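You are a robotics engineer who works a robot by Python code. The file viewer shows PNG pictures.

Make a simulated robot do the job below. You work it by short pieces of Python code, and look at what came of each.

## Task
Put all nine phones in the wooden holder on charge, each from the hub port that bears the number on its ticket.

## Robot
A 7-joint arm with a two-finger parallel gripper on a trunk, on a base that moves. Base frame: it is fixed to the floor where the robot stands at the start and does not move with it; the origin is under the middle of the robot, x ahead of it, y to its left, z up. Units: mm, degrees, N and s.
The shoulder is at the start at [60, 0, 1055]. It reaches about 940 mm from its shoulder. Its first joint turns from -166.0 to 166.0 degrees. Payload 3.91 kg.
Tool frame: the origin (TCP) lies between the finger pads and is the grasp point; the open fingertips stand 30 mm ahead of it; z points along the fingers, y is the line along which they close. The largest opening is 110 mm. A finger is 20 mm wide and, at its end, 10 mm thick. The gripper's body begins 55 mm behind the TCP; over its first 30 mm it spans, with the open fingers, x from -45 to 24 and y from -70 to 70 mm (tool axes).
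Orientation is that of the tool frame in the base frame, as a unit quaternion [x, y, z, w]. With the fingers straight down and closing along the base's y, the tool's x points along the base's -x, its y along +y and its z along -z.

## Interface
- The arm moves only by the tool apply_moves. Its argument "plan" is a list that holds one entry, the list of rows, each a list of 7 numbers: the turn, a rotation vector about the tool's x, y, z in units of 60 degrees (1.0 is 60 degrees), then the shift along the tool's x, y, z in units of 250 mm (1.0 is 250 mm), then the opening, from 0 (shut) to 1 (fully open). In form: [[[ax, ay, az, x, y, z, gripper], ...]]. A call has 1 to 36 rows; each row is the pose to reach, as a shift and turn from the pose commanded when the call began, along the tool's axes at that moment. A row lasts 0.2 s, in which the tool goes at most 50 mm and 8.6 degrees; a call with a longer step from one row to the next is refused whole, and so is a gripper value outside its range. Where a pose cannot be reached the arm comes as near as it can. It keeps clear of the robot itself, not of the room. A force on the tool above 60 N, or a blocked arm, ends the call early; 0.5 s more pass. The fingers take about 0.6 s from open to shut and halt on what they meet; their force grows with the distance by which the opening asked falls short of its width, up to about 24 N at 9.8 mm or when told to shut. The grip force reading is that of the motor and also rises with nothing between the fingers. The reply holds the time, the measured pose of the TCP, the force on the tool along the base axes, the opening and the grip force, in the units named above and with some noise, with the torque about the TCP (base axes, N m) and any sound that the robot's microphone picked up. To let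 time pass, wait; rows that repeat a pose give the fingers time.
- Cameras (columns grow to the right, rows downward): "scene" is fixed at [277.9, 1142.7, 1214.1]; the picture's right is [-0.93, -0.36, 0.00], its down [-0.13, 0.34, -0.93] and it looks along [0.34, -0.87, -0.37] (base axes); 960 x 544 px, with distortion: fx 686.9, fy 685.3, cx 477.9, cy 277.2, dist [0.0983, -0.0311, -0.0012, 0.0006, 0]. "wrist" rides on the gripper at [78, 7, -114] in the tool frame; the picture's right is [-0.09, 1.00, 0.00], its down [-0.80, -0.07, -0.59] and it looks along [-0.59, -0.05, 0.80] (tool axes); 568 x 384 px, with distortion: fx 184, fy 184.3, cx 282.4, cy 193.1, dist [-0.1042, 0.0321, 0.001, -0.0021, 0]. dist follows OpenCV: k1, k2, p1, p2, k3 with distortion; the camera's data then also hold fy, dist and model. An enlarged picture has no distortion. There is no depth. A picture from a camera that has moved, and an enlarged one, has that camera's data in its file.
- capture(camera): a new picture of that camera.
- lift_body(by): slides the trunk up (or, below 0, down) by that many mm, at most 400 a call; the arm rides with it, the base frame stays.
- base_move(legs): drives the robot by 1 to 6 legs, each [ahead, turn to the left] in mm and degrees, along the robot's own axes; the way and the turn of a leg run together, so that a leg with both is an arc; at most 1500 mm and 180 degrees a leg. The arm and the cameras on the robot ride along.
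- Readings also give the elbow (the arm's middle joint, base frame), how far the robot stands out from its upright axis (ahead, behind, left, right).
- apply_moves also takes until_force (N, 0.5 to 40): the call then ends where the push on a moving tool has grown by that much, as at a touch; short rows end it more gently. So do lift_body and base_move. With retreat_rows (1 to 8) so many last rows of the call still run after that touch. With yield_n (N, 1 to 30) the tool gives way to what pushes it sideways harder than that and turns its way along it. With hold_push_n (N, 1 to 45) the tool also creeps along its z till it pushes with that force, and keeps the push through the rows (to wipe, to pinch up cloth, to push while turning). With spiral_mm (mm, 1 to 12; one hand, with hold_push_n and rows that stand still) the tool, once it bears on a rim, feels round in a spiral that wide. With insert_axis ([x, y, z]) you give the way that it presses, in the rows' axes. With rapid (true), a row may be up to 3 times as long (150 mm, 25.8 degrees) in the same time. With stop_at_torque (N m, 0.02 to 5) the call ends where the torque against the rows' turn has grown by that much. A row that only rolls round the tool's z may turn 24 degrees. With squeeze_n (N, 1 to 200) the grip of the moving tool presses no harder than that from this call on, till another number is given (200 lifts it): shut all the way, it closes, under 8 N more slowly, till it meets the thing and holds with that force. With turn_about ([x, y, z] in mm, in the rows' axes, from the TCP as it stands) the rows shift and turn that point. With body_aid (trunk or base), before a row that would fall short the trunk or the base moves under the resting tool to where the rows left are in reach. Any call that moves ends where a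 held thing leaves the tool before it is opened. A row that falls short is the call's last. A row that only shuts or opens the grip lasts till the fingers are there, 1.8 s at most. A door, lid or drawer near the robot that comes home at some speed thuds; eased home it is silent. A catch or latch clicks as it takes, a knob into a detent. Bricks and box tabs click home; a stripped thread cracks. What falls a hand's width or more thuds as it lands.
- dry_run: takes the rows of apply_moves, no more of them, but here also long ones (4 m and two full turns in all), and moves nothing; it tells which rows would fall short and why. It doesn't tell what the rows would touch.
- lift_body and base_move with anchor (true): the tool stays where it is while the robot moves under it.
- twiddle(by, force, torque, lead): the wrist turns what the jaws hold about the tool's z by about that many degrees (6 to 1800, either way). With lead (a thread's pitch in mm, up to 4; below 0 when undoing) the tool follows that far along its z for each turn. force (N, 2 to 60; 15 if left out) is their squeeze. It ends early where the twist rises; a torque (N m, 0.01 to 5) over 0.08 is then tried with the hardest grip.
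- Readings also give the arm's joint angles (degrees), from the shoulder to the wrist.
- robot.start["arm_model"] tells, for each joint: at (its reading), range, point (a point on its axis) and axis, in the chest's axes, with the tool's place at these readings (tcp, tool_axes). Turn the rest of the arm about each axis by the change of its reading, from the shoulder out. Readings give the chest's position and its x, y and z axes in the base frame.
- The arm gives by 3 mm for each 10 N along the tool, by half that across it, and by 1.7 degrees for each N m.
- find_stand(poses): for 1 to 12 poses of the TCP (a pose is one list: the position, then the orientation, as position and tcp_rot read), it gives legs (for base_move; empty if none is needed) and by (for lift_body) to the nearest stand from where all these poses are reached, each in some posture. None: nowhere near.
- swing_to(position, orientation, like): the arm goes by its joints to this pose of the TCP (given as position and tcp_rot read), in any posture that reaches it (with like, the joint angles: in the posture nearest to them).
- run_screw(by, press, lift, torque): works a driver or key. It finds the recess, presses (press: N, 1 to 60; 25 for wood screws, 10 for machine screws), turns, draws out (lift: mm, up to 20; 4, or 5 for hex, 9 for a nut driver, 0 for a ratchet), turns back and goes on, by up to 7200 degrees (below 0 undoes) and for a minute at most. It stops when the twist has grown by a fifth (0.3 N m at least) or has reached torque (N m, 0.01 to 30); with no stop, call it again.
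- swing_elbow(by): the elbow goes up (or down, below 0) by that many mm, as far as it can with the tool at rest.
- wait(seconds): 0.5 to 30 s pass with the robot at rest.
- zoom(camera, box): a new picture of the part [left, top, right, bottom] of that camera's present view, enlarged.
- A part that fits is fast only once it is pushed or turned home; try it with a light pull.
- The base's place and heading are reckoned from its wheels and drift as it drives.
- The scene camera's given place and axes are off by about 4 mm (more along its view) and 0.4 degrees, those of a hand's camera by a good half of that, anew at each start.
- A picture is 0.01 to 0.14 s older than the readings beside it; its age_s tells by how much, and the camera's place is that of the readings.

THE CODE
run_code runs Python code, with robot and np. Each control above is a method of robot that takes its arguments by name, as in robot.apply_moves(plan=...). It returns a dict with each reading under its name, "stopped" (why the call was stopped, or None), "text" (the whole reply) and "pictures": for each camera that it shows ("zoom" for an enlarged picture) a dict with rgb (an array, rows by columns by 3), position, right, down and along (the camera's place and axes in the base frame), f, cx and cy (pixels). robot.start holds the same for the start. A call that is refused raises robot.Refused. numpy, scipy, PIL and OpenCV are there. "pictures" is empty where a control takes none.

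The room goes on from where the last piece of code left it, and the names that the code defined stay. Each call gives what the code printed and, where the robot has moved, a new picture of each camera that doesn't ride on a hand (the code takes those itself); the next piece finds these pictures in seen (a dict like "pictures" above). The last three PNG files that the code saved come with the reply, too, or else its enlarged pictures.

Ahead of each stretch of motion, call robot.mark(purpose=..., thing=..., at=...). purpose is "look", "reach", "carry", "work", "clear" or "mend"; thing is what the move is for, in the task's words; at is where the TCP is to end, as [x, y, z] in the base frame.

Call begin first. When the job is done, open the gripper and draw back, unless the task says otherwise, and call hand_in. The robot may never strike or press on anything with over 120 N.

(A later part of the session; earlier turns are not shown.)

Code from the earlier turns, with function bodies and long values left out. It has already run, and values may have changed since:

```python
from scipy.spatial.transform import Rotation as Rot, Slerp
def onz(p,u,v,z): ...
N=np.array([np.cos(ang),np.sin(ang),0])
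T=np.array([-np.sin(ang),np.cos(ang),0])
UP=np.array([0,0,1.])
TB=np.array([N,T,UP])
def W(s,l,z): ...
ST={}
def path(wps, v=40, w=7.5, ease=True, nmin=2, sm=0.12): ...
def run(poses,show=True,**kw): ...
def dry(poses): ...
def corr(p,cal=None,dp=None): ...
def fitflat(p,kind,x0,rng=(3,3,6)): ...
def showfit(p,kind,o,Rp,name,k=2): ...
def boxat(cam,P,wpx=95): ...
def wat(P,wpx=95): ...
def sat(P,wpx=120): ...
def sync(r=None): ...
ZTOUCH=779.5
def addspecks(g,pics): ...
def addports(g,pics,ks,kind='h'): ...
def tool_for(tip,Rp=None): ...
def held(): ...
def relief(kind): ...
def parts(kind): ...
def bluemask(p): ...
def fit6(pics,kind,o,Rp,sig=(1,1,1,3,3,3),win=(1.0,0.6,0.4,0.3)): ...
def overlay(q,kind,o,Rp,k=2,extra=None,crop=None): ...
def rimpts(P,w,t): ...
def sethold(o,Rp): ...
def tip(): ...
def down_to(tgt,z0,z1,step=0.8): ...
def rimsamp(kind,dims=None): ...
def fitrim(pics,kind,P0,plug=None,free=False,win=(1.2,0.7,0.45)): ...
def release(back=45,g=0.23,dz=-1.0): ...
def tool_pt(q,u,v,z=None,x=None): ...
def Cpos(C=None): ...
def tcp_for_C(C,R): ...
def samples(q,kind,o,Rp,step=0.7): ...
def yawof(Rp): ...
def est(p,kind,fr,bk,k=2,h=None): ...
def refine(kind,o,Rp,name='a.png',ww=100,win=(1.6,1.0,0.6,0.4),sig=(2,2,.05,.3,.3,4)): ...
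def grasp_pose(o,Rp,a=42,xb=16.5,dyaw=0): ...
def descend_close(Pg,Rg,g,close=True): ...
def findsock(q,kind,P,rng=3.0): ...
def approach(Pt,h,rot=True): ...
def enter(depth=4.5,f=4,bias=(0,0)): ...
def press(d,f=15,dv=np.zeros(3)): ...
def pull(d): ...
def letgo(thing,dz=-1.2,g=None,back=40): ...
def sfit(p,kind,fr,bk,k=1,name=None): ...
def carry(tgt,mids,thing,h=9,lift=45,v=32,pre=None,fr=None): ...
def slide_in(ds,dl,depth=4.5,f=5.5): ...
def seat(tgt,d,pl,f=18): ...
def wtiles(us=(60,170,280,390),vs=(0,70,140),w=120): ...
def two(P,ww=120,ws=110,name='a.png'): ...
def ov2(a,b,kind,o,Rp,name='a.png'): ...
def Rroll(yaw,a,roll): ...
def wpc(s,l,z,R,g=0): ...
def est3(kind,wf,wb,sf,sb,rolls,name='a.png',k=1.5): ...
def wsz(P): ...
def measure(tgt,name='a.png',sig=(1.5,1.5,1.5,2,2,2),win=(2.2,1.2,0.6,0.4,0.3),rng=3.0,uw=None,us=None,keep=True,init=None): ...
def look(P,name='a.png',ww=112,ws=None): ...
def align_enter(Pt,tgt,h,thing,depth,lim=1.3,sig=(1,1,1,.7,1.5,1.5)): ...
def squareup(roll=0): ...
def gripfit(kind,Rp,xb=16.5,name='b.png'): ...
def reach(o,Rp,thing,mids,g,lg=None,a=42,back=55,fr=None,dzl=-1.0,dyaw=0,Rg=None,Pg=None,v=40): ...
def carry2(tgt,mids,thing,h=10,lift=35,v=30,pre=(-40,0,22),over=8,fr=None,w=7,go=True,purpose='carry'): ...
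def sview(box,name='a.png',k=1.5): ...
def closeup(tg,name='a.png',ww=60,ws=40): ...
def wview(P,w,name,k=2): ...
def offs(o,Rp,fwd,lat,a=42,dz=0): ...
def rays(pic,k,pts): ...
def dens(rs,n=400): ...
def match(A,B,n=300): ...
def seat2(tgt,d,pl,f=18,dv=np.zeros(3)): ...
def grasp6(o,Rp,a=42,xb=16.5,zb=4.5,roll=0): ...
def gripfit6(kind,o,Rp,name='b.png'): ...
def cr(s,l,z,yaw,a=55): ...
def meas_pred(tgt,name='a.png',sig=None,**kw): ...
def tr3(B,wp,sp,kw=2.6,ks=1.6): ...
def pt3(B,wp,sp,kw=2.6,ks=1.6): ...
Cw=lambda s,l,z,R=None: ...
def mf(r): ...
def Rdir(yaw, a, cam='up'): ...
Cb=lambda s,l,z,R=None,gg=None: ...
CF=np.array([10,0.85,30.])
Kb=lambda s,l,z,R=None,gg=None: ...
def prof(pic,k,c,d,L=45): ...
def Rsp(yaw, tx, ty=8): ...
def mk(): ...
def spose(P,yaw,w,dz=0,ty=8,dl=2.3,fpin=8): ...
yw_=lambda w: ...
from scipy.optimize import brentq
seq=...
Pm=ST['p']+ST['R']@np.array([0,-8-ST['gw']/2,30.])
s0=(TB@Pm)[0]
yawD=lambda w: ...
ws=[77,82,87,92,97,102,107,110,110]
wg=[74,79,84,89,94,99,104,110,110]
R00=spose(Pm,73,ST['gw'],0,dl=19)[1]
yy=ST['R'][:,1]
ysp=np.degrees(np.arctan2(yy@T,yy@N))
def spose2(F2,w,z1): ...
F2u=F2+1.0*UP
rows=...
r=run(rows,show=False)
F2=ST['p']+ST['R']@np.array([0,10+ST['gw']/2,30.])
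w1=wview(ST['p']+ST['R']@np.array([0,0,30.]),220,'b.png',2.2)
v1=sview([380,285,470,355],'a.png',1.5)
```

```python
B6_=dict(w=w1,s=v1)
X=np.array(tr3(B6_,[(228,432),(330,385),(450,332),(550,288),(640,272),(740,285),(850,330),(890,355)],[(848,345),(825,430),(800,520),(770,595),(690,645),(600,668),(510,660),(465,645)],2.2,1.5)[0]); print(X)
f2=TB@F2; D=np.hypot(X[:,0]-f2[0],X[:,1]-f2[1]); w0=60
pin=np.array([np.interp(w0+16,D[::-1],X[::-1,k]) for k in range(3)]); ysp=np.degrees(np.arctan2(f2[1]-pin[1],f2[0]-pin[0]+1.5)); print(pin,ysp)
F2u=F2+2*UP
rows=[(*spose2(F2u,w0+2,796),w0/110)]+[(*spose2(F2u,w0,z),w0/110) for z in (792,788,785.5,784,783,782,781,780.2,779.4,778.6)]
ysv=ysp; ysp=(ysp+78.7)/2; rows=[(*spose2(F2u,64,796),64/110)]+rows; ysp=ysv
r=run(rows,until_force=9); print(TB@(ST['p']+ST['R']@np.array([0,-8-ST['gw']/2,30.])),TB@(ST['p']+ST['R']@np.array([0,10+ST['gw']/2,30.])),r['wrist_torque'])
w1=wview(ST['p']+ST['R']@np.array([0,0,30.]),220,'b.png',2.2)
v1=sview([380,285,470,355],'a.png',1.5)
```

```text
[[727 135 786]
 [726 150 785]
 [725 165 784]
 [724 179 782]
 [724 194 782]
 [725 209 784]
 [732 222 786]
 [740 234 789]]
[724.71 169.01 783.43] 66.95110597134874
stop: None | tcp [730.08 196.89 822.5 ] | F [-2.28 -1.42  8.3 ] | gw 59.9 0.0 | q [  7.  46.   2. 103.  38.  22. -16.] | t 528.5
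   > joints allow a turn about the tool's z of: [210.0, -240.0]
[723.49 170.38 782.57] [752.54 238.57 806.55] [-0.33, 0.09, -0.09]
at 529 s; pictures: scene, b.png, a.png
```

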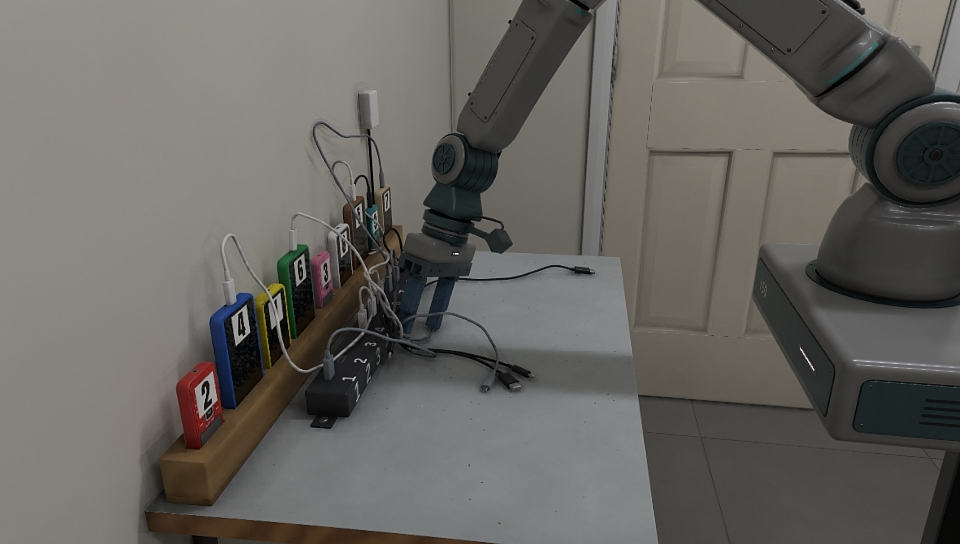

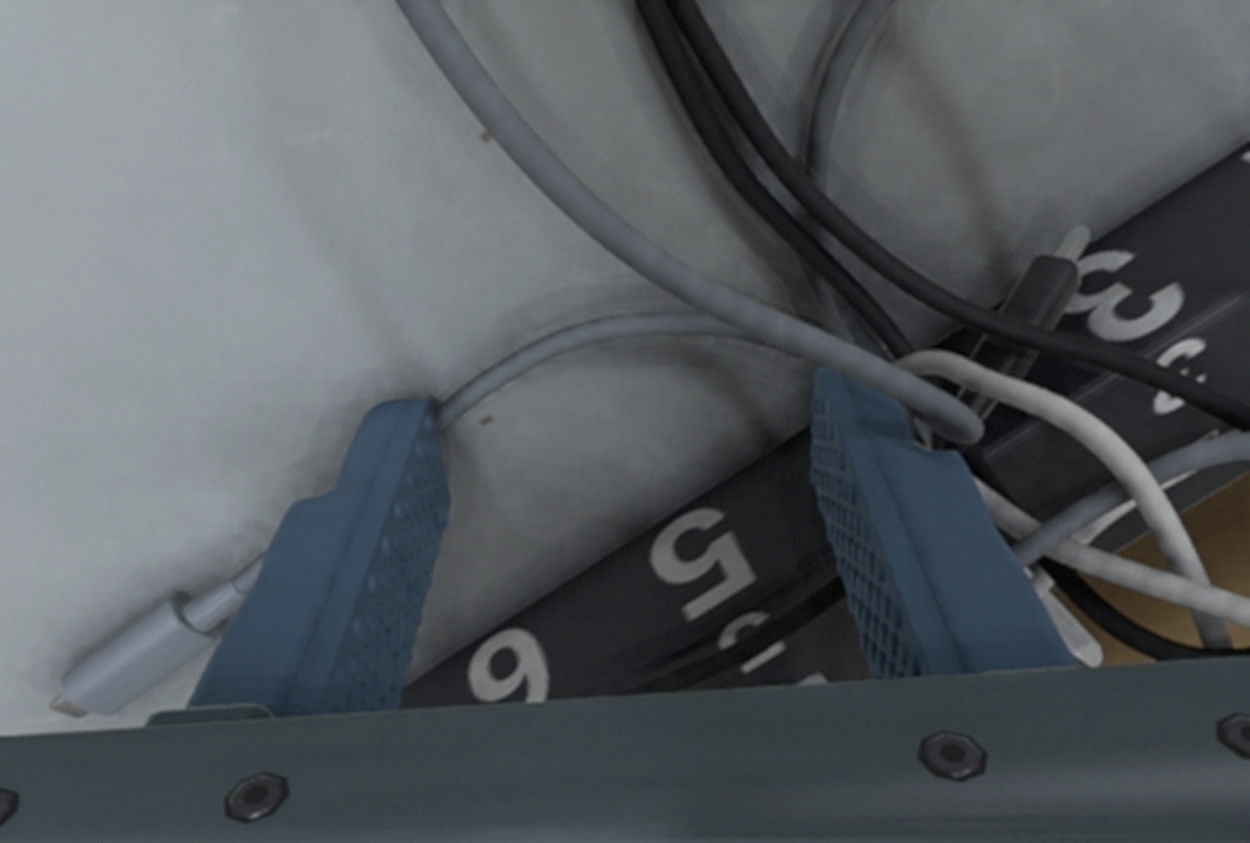

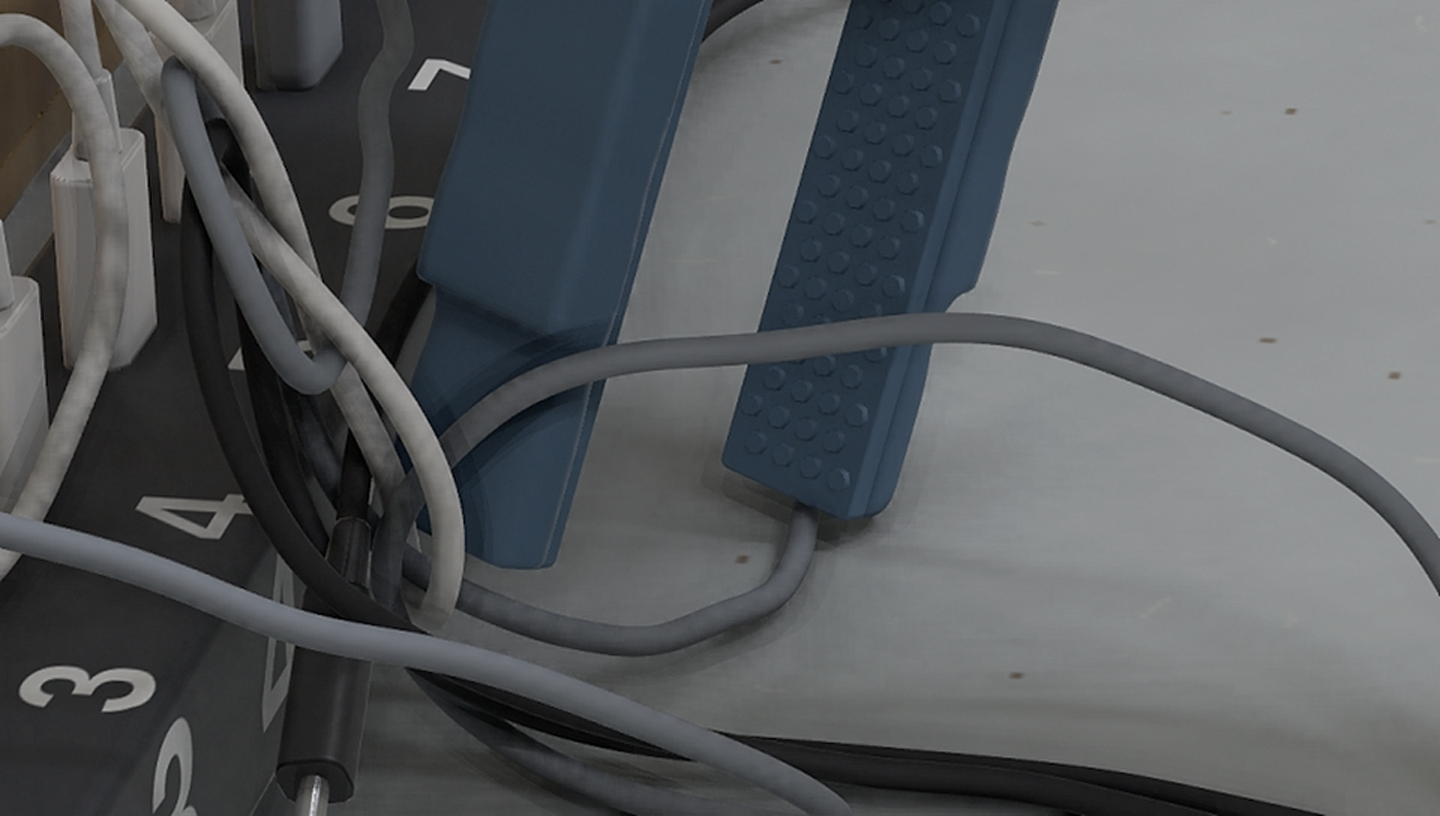

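```python
F2=ST['p']+ST['R']@np.array([0,10+ST['gw']/2,30.]); z1=(ST['p']+ST['R']@np.array([0,-8-ST['gw']/2,30.]))[2]; y0=67.0
ws=[63,68,73,78,83,88,93,98,103,108,110,110]; wg=[60,65,70,75,80,85,90,95,100,105,110,110]; rows=[]
for i,(w,g_) in enumerate(zip(ws,wg)):
    ysp=y0+9*(w-60)/50; rows.append((*spose2(F2-min(3,i+1)*UP,w,z1-1.2*(w-60)/50),g_/110))
r=run(rows); print(TB@(ST['p']+ST['R']@np.array([0,-8-ST['gw']/2,30.])),TB@(ST['p']+ST['R']@np.array([0,10+ST['gw']/2,30.])),r['wrist_torque'])
w1=wview(ST['p']+ST['R']@np.array([0,0,30.]),280,'b.png',2.4)
v1=sview([350,270,470,370],'a.png',1.5)
```

```text
stop: None | tcp [733.77 175.75 822.41] | F [-2.44  4.06  9.1 ] | gw 107.2 0.1 | q [  2.  47.  -5.  99.  29.  27. -16.] | t 531.2
   > joints allow a turn about the tool's z of: [220.0, -230.0]
[724.49 121.07 782.18] [754.34 240.58 804.56] [-0.34, 0.07, -0.13]
at 531 s; pictures: scene, b.png, a.png
```

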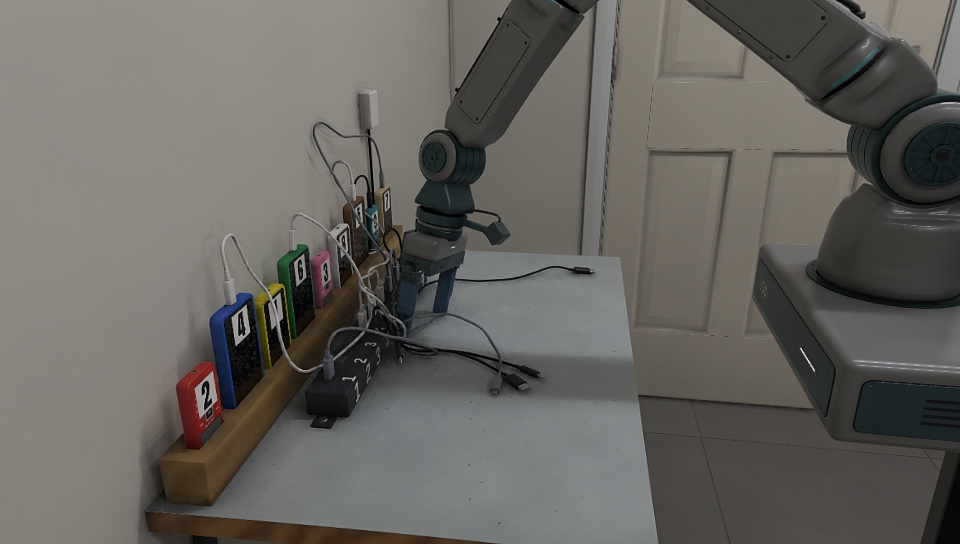

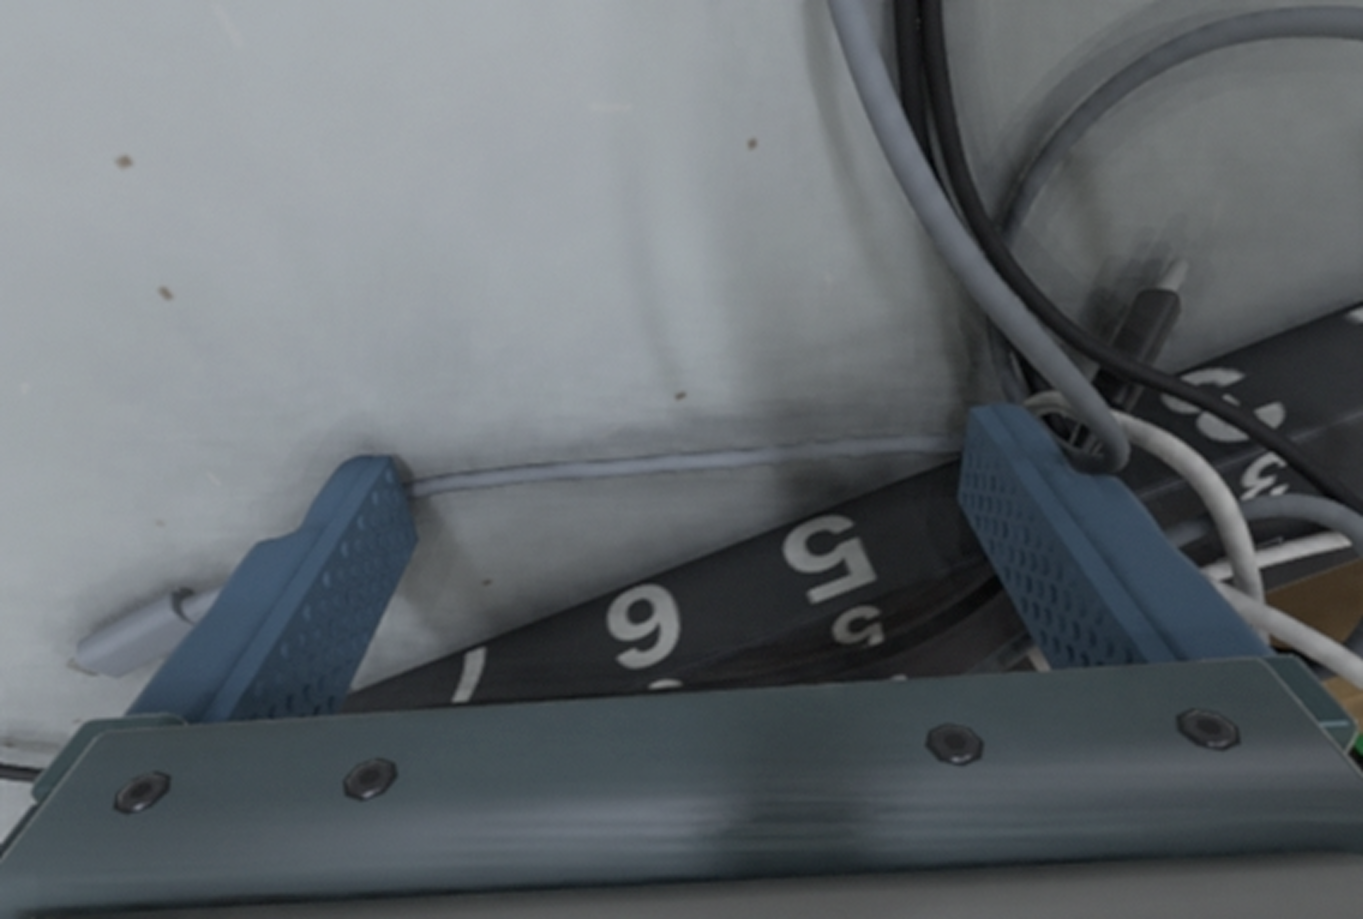

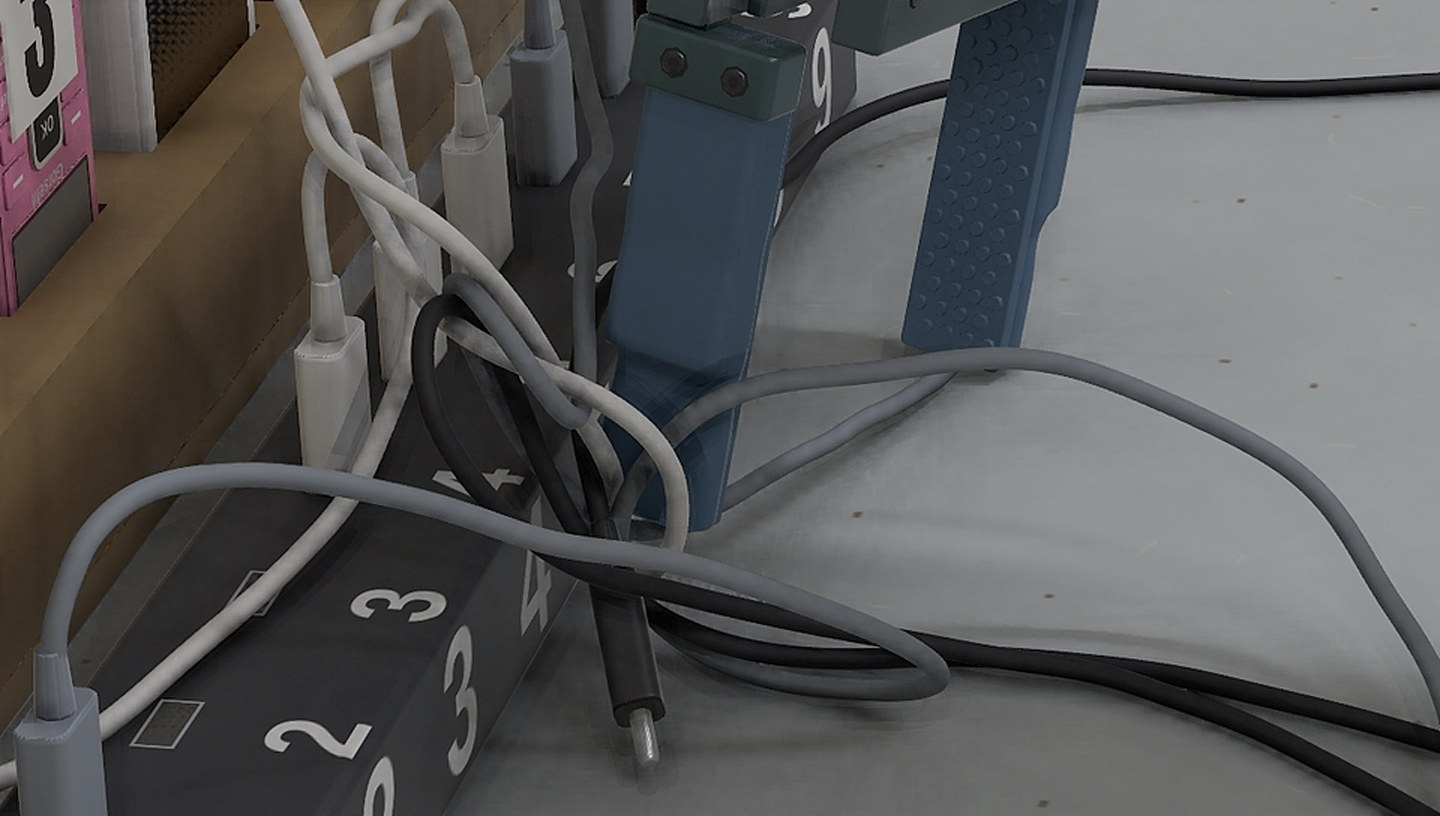

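```python
q=corr(w1); print('relief end',TB@onz(q,225/2.4,590/2.4,783))
p0,R0_=ST['p'].copy(),ST['R'].copy(); yv=R0_[:,1]
Rb=Rdir(-60,62); Pb=tcp_for_C(W(712,290,862),Rb); sl_=Slerp([0,1],Rot.from_matrix([R0_,Rb]))
ps=path([(p0+7*UP-8*yv,R0_,.95),(p0+35*UP-18*yv-14*N,R0_,.8),(W(690,190,905),sl_(.3).as_matrix(),.4),(W(690,260,905),sl_(.8).as_matrix(),.17),(Pb,Rb,.17)],v=30)
d=dry(ps)
if d['text'].startswith('every'):
    robot.mark(purpose='reach',thing='black cable barrel plug (for phone 2)',at=W(738,270,820).tolist())
    r=run(ps)
    w1=wview(W(735,250,800),170,'b.png',2.6)
    v1=sview([350,280,470,385],'a.png',1.6)
```

```text
relief end [730.83  83.17 783.  ]
every row is in reach
stop: None | tcp [709.03 291.84 889.15] | F [-0.6  -0.37 -0.2 ] | gw 19.5 0.0 | q [-25.  41.  -7. 102. -39.  39. -70.] | t 536.1
   > joints allow a turn about the tool's z of: [320.0, -120.0]
at 536 s; pictures: scene, b.png, a.png
```

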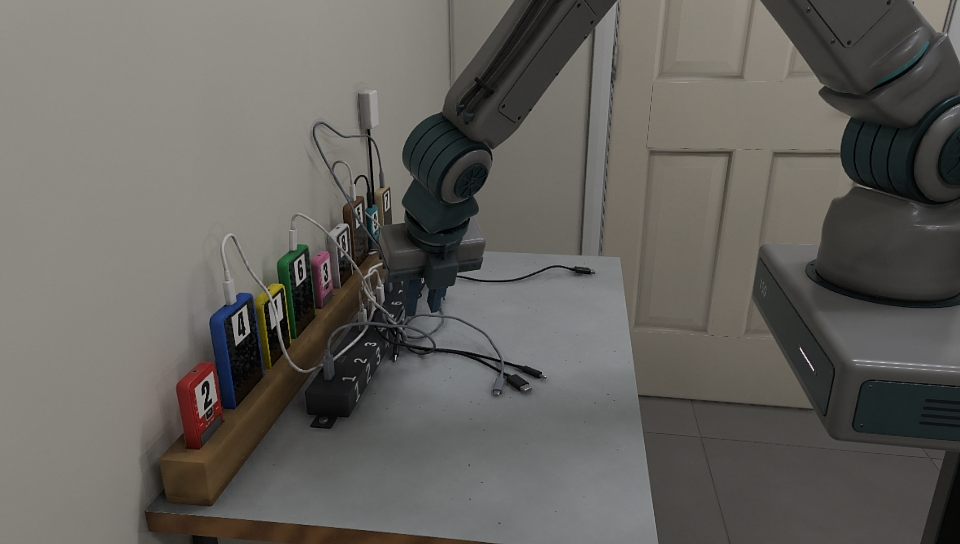

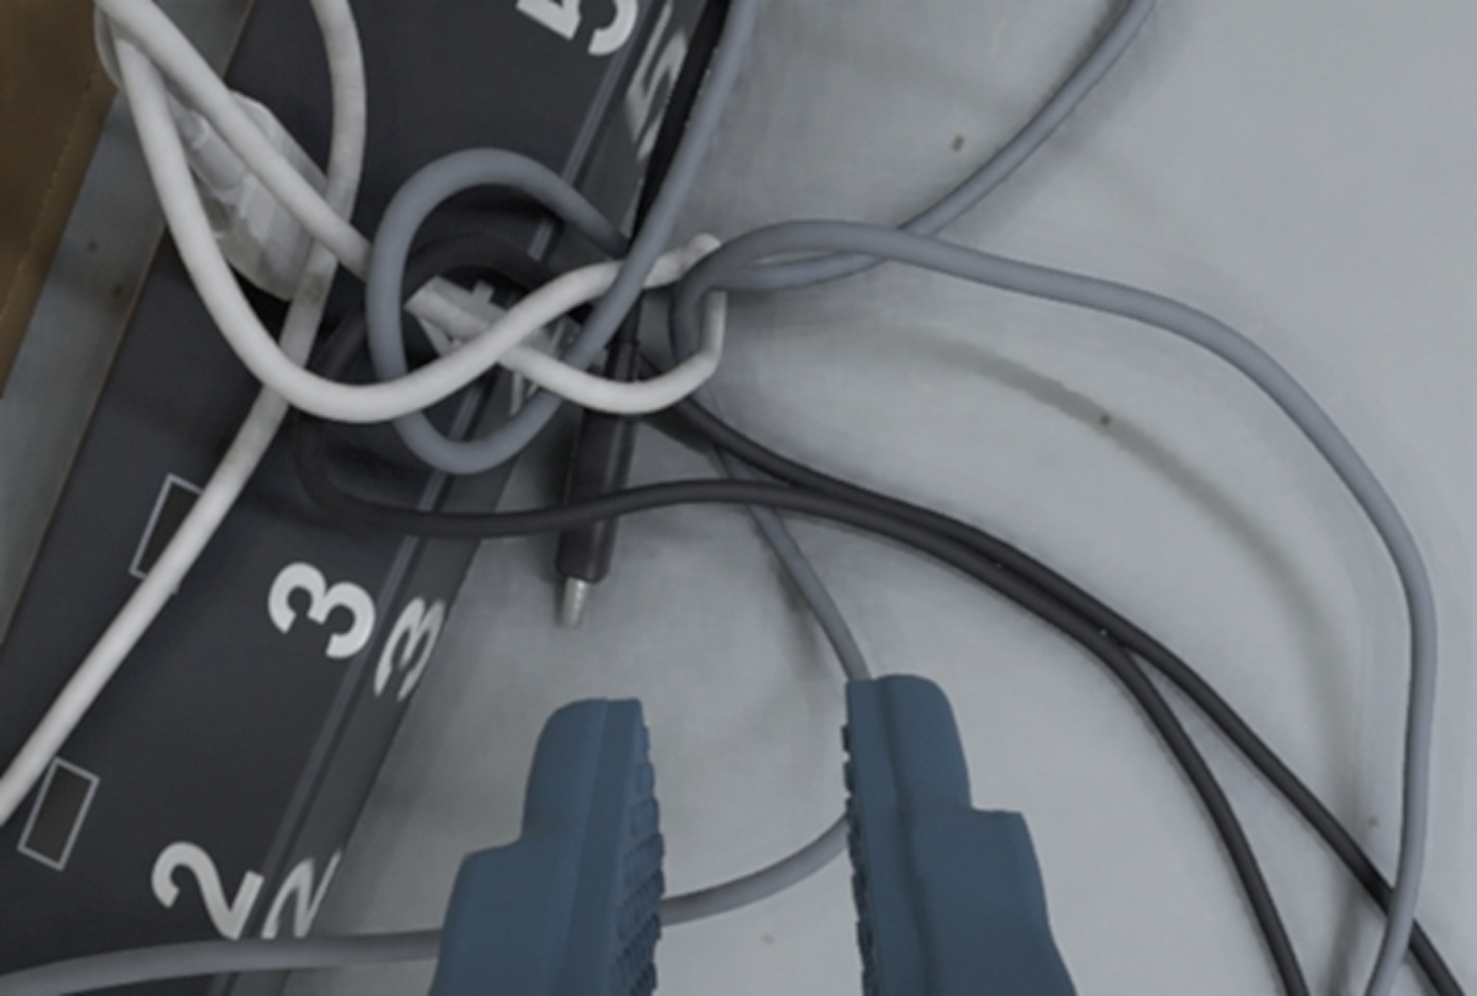

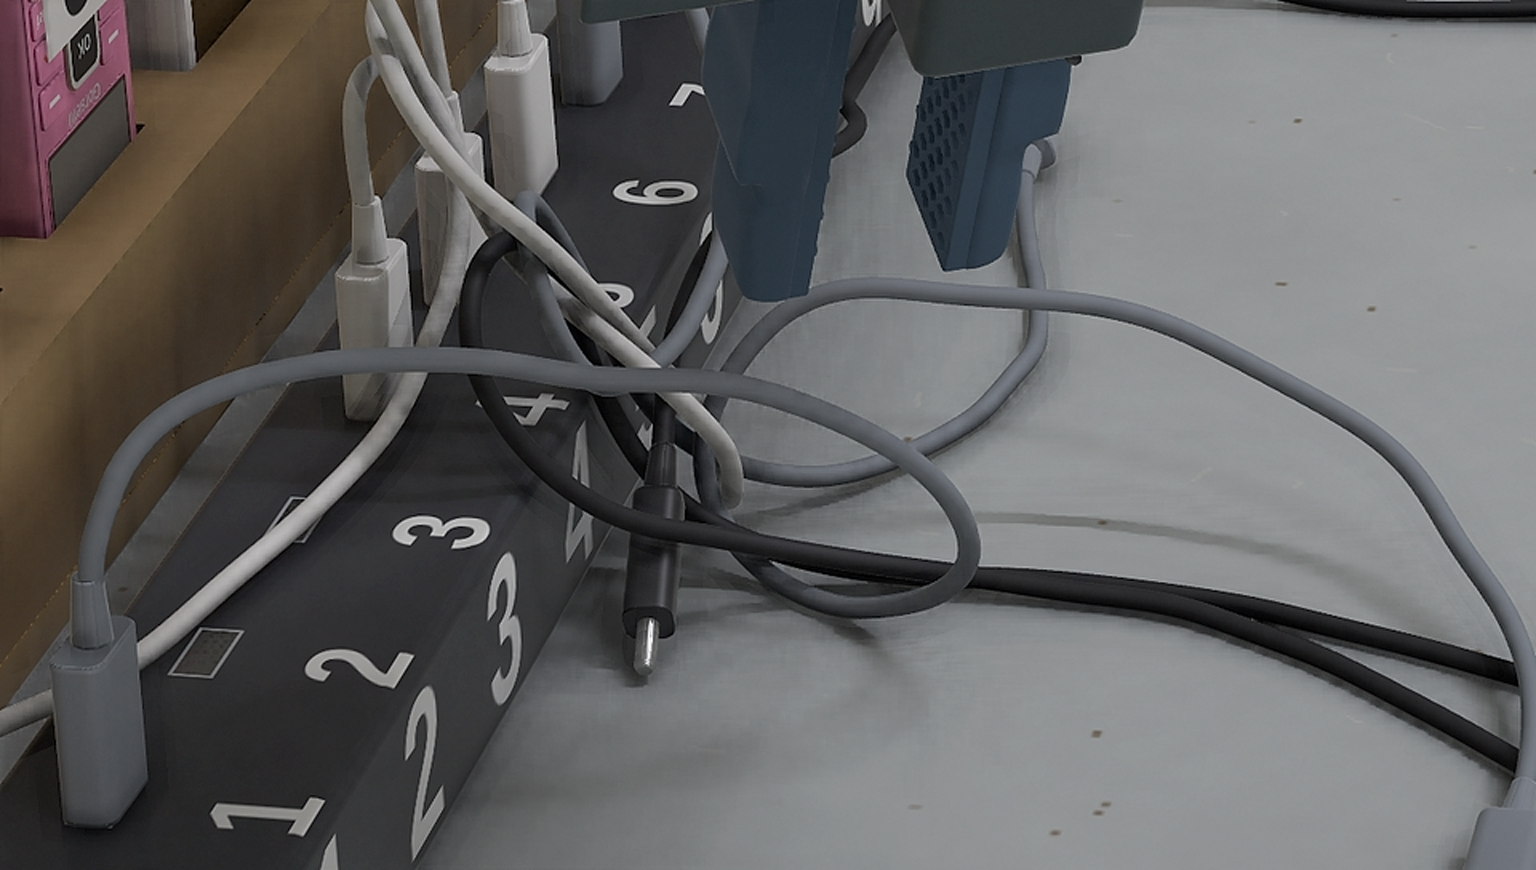

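```python
B7_=dict(w=w1,s=v1)
print('tip',pt3(B7_,(570,620),(645,665)),'front',pt3(B7_,(580,572),(648,620)),'rear',pt3(B7_,(612,415),(658,500)),'relief end',pt3(B7_,(625,345),(663,445)))
print('B1a',tr3(B7_,[(305,430),(335,505),(420,525),(520,522),(620,500),(720,490),(820,505),(920,545)],[(475,330),(500,430),(560,490),(640,527),(720,545),(800,552),(900,567),(1000,582)]))
print('G2a',tr3(B7_,[(715,450),(780,540),(840,630),(865,700),(855,810),(770,885),(660,912),(430,945),(200,955),(20,985)],[(735,550),(790,590),(870,605),(940,595),(968,550),(940,480),(860,425),(740,385),(560,372),(380,360),(240,375),(170,410)]))
print('G3loop',tr3(B7_,[(740,20),(690,160),(630,280),(570,380),(510,445),(460,460),(410,420),(385,330),(395,220),(460,165),(540,180),(620,245)],[(720,240),(700,300),(670,350),(630,385),(590,385),(560,330),(535,270),(525,205),(545,210),(575,270),(610,340),(645,400)]))
print('ring',pt3(B7_,(712,330),(730,495)))
w2=wview(W(755,240,805),70,'b.png',2.2)
v2=sview([383,305,413,355],'a.png',1.5)
```

```text
tip (array([754. , 272.8, 782.2]), 0.6) front (array([755. , 265.6, 786.2]), 0.4) rear (array([758.4, 243.7, 796.2]), 0.3) relief end (array([759.5, 235.1, 801.7]), 0.4)
B1a ([[782, 268, 838], [777, 274, 830], [772, 271, 816], [764, 265, 805], [755, 256, 797], [744, 248, 791], [731, 242, 787], [716, 239, 784]], 113, array([0.1, 0.8, 5.9]))
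G2a ([[744, 240, 785], [732, 246, 781], [719, 253, 785], [709, 262, 792], [703, 271, 802], [702, 278, 815], [704, 286, 827], [711, 295, 837], [721, 302, 845], [733, 310, 851], [745, 317, 855], [758, 323, 858], [771, 331, 862], [780, 339, 858]], 203, array([ 0.2,  4.5, 18.9]))
G3loop ([[759, 197, 820], [759, 210, 816], [759, 225, 815], [761, 240, 816], [763, 254, 821], [767, 262, 832], [772, 259, 846], [778, 247, 849], [777, 234, 842], [775, 227, 829], [770, 225, 815]], 161, array([0.1, 0.4, 1.7]))
ring (array([751.5, 225. , 788.1]), 0.5)
at 536 s; pictures: b.png, a.png
```

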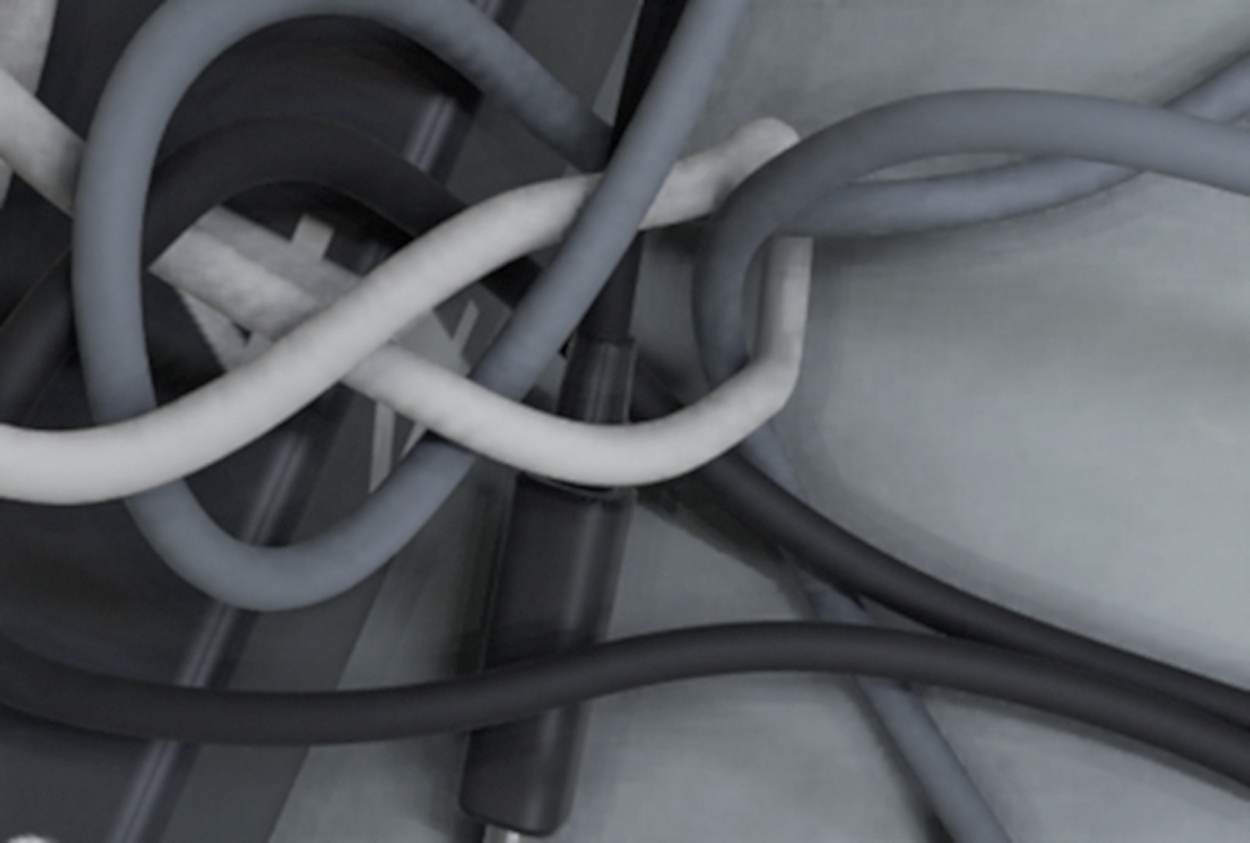

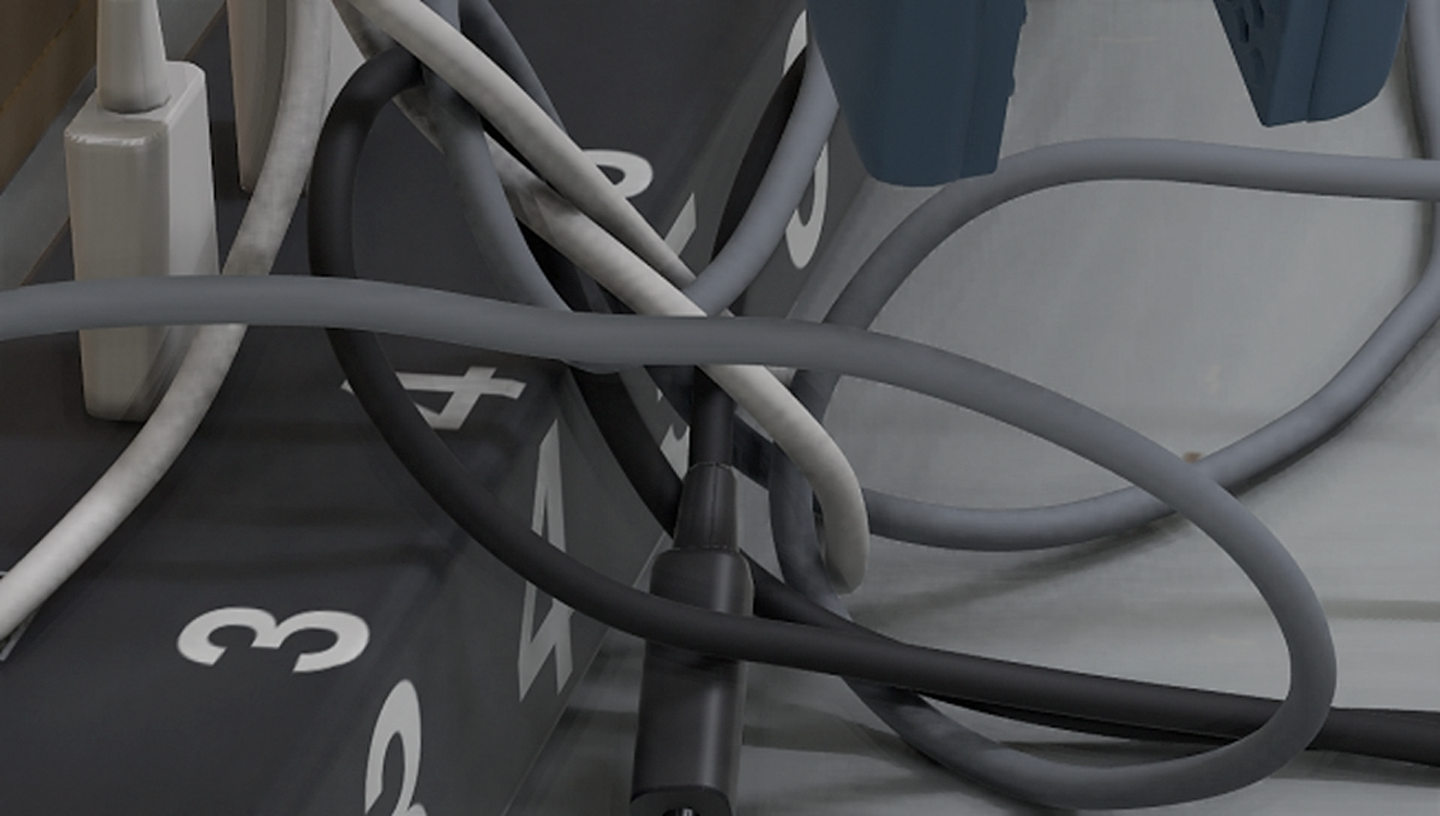

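```python
def fingpts(w):
    P=[]
    for sg in (1,-1):
        for z,t,xx in [(30,0,10),(30,9,10),(27,10.5,10),(8,10.5,10),(8,15,11),(0,16.5,11),(-10,18,12),(-25,18,12)]:
            for x in (-xx,xx): P.append((x,0.85+sg*(w/2+t),z))
    return np.array(P)
def hubclear(p,R,w):
    X=(p+fingpts(w)@R.T)@TB.T; d=np.maximum(772-X[:,0],X[:,2]-812.5); return round(d.min(),1),round(X[:,2].min()-779.5,1)
def Rdr(yaw,a,roll):
    u=np.cos(np.radians(yaw))*N+np.sin(np.radians(yaw))*T; return Rot.from_rotvec(np.radians(roll)*u).as_matrix()@Rdir(yaw,a)
G0=W(755.3,262.5,787)
for yaw in (-80,-68,-58):
  for a_ in (68,78):
    for roll in (0,12,20):
        R=Rdr(yaw,a_,roll); p=G0-R@np.array([5.5,0.85,26.]); h=hubclear(p,R,12); 
        pal=[np.round(TB@(p+R@np.array(v))).astype(int).tolist() for v in [(24,70*np.sign(R[:,1]@N),-55),(-45,70*np.sign(R[:,1]@N),-55)]]
        print(yaw,a_,roll,np.round(TB@R[:,2],2),h,pal)
print('W1a',tr3(B7_,[(660,270),(590,282),(500,345),(410,395),(330,395),(260,330),(190,200),(130,70)],[(660,355),(620,315),(570,265),(520,220),(470,185),(425,130),(385,70),(375,20)]))
```

```text
-80 68 0 [ 0.07 -0.37 -0.93] (np.float64(-3.7), np.float64(-2.0)) [[823, 288, 869], [812, 351, 843]]
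-80 68 12 [ 0.25 -0.34 -0.91] (np.float64(0.2), np.float64(-4.9)) [[804, 285, 882], [799, 348, 857]]
-80 68 20 [ 0.38 -0.31 -0.87] (np.float64(0.9), np.float64(-6.6)) [[791, 282, 888], [789, 347, 864]]
-80 78 0 [ 0.04 -0.2  -0.98] (np.float64(-4.3), np.float64(0.4)) [[825, 274, 870], [814, 340, 856]]
-80 78 12 [ 0.24 -0.17 -0.96] (np.float64(-0.0), np.float64(-2.6)) [[807, 270, 883], [798, 337, 869]]
-80 78 20 [ 0.37 -0.15 -0.92] (np.float64(0.6), np.float64(-4.3)) [[793, 268, 889], [786, 335, 876]]
-68 68 0 [ 0.14 -0.35 -0.93] (np.float64(-2.2), np.float64(-2.0)) [[816, 301, 869], [792, 361, 843]]
-68 68 12 [ 0.32 -0.28 -0.91] (np.float64(0.2), np.float64(-4.9)) [[799, 294, 882], [780, 356, 857]]
-68 68 20 [ 0.43 -0.23 -0.87] (np.float64(0.9), np.float64(-6.6)) [[786, 289, 888], [770, 352, 864]]
-68 78 0 [ 0.08 -0.19 -0.98] (np.float64(-3.4), np.float64(0.4)) [[821, 288, 870], [796, 350, 856]]
-68 78 12 [ 0.27 -0.12 -0.96] (np.float64(0.0), np.float64(-2.6)) [[804, 281, 883], [781, 345, 869]]
-68 78 20 [ 0.39 -0.07 -0.92] (np.float64(0.6), np.float64(-4.3)) [[791, 276, 889], [770, 340, 876]]
-58 68 0 [ 0.2  -0.32 -0.93] (np.float64(-0.2), np.float64(-2.0)) [[808, 311, 869], [774, 365, 843]]
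-58 68 12 [ 0.36 -0.22 -0.91] (np.float64(0.7), np.float64(-4.9)) [[793, 301, 882], [763, 358, 857]]
-58 68 20 [ 0.47 -0.15 -0.87] (np.float64(1.2), np.float64(-6.6)) [[781, 294, 888], [755, 353, 864]]
-58 78 0 [ 0.11 -0.18 -0.98] (np.float64(-2.0), np.float64(0.4)) [[816, 299, 870], [780, 356, 856]]
-58 78 12 [ 0.28 -0.07 -0.96] (np.float64(0.6), np.float64(-2.6)) [[800, 289, 883], [767, 348, 869]]
-58 78 20 [ 0.39  0.   -0.92] (np.float64(1.1), np.float64(-4.3)) [[788, 282, 889], [757, 341, 876]]
W1a ([[758, 227, 814], [764, 236, 823], [766, 246, 834], [768, 256, 845], [775, 263, 856], [787, 258, 863], [796, 248, 869]], 100, array([0.1, 0.9, 4. ]))
at 536 s; pictures: none, as the robot has not moved
```

```python
Rb=Rdr(-73,89,6); g=0.095; w=g*110
def Kp(s,l,dz,R=None,gg=None):
    R=Rb if R is None else R; p=W(s,l,780)-R@CF; zmin=(p+fingpts(w)@R.T)[:,2].min(); return p+(ZTOUCH+0.3-zmin+dz)*UP,R,g if gg is None else gg
pf=Kp(753.2,267.3,0); print(hubclear(pf[0],Rb,w),TB@(pf[0]+Rb@CF))
p0,R0_=ST['p'].copy(),ST['R'].copy()
ps=path([Kp(735,274,55,gg=.12),Kp(745,277,22)],v=22,w=6)
r=run(ps,show=False)
r=run([Kp(748.5,277,12),Kp(750.5,276,5),Kp(751.3,274,1.5),Kp(752.2,271,.5),pf],until_force=3); print(TB@(ST['p']+ST['R']@CF))
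w1=wview(ST['p']+ST['R']@CF,110,'b.png',2.4)
v1=sview([365,330,425,375],'a.png',1.4)
```

```text
(np.float64(1.3), np.float64(0.3)) [753.2  267.3  781.63]
stop: None | tcp [747.12 277.61 812.17] | F [-0.46 -0.2  -0.7 ] | gw 9.9 0.0 | q [  1.  51.  12.  92. -17.  32. -87.] | t 540.2
   > joints allow a turn about the tool's z of: [320.0, -120.0]
[752.44 268.15 782.45]
at 540 s; pictures: scene, b.png, a.png
```

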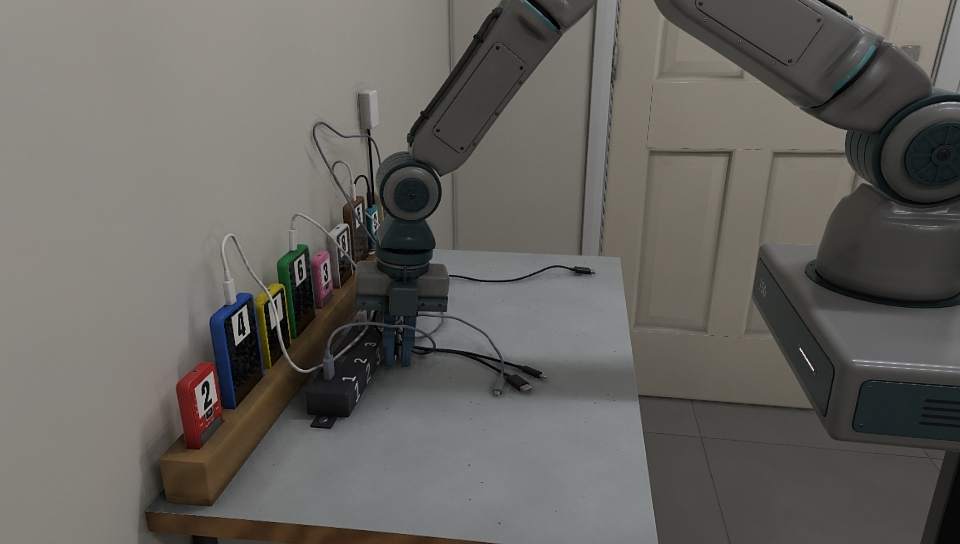

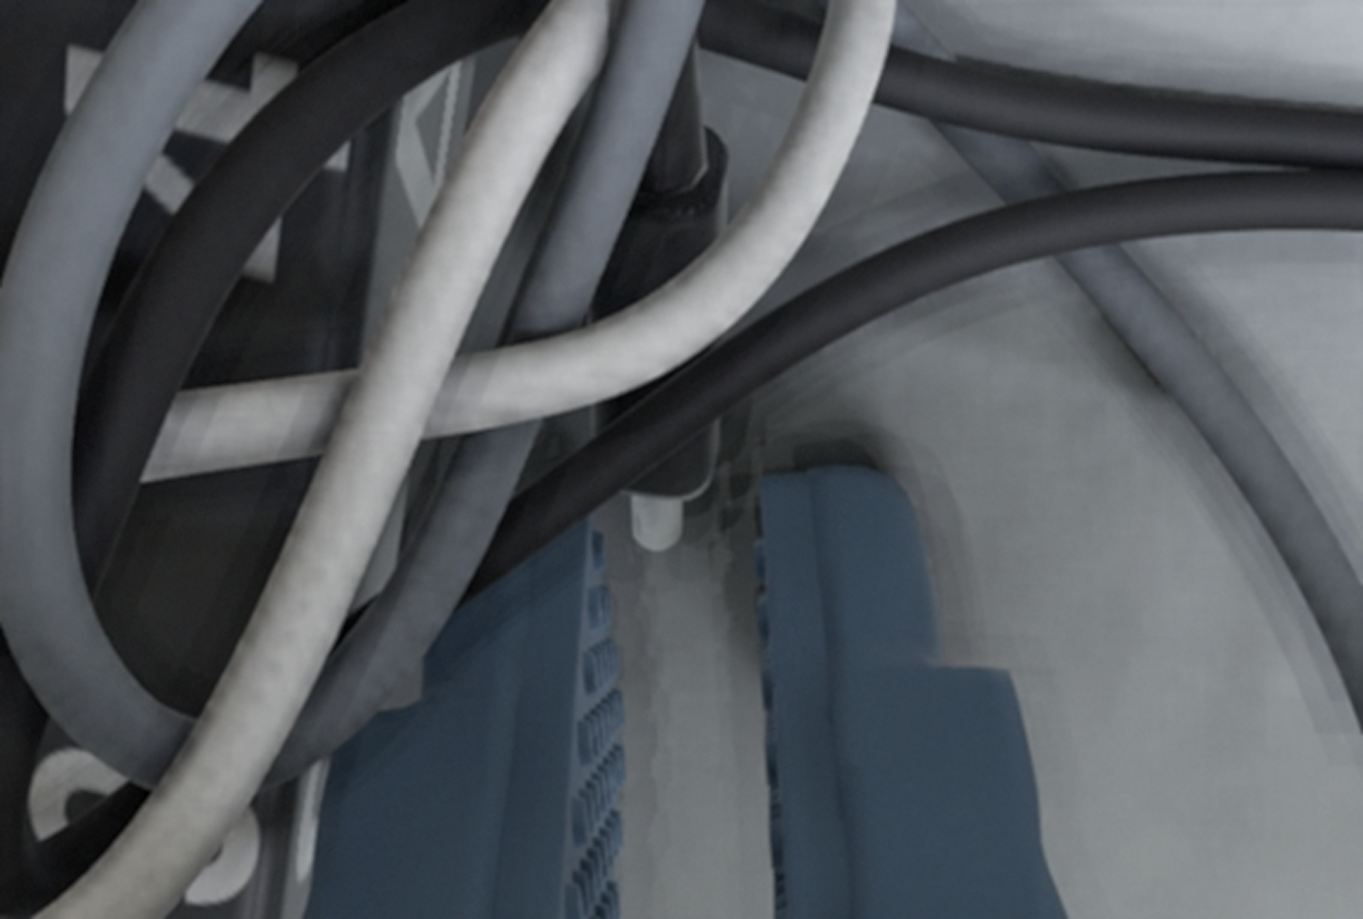

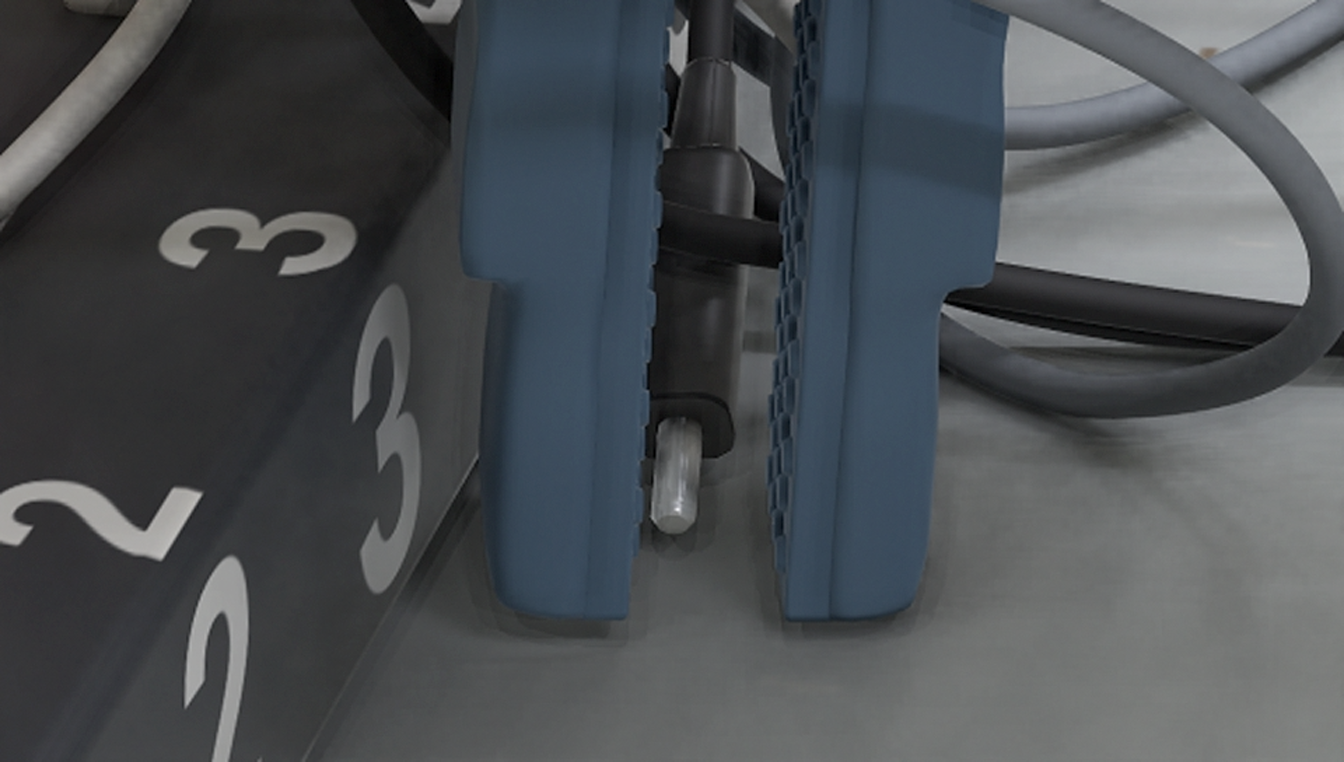

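```python
p0,R0_=ST['p'].copy(),ST['R'].copy(); xh=R0_[:,0]
r=run([(p0+xh*1.0-0.5*UP-0.3*N,R0_,.125),(p0+xh*3.5-0.9*UP-1.2*N,R0_,.125),(p0+xh*6-0.9*UP-2.0*N,R0_,.125),(p0+xh*7-0.9*UP-2.3*N,R0_,.125)],until_force=4); print(TB@(ST['p']+ST['R']@CF))
w1=wview(ST['p']+ST['R']@CF,110,'b.png',2.0)
v1=sview([365,330,425,375],'a.png',1.2)
```

```text
stop: stopped in row 3: the force on the tool changed by as much as was asked; the commanded pose now lies on the row's line, as far along as the tool got | tcp [746.11 275.33 811.47] | F [-0.68  0.16  2.5 ] | gw 13.3 0.0 | q [  1.  51.  12.  92. -17.  32. -87.] | t 541.3
   > joints allow a turn about the tool's z of: [320.0, -120.0]
   > stopped in row 3: the force on the tool changed by as much as was asked; the commanded pose now lies on the row's line, as far along as the tool got
[751.36 265.84 781.76]
at 541 s; pictures: scene, b.png, a.png
```

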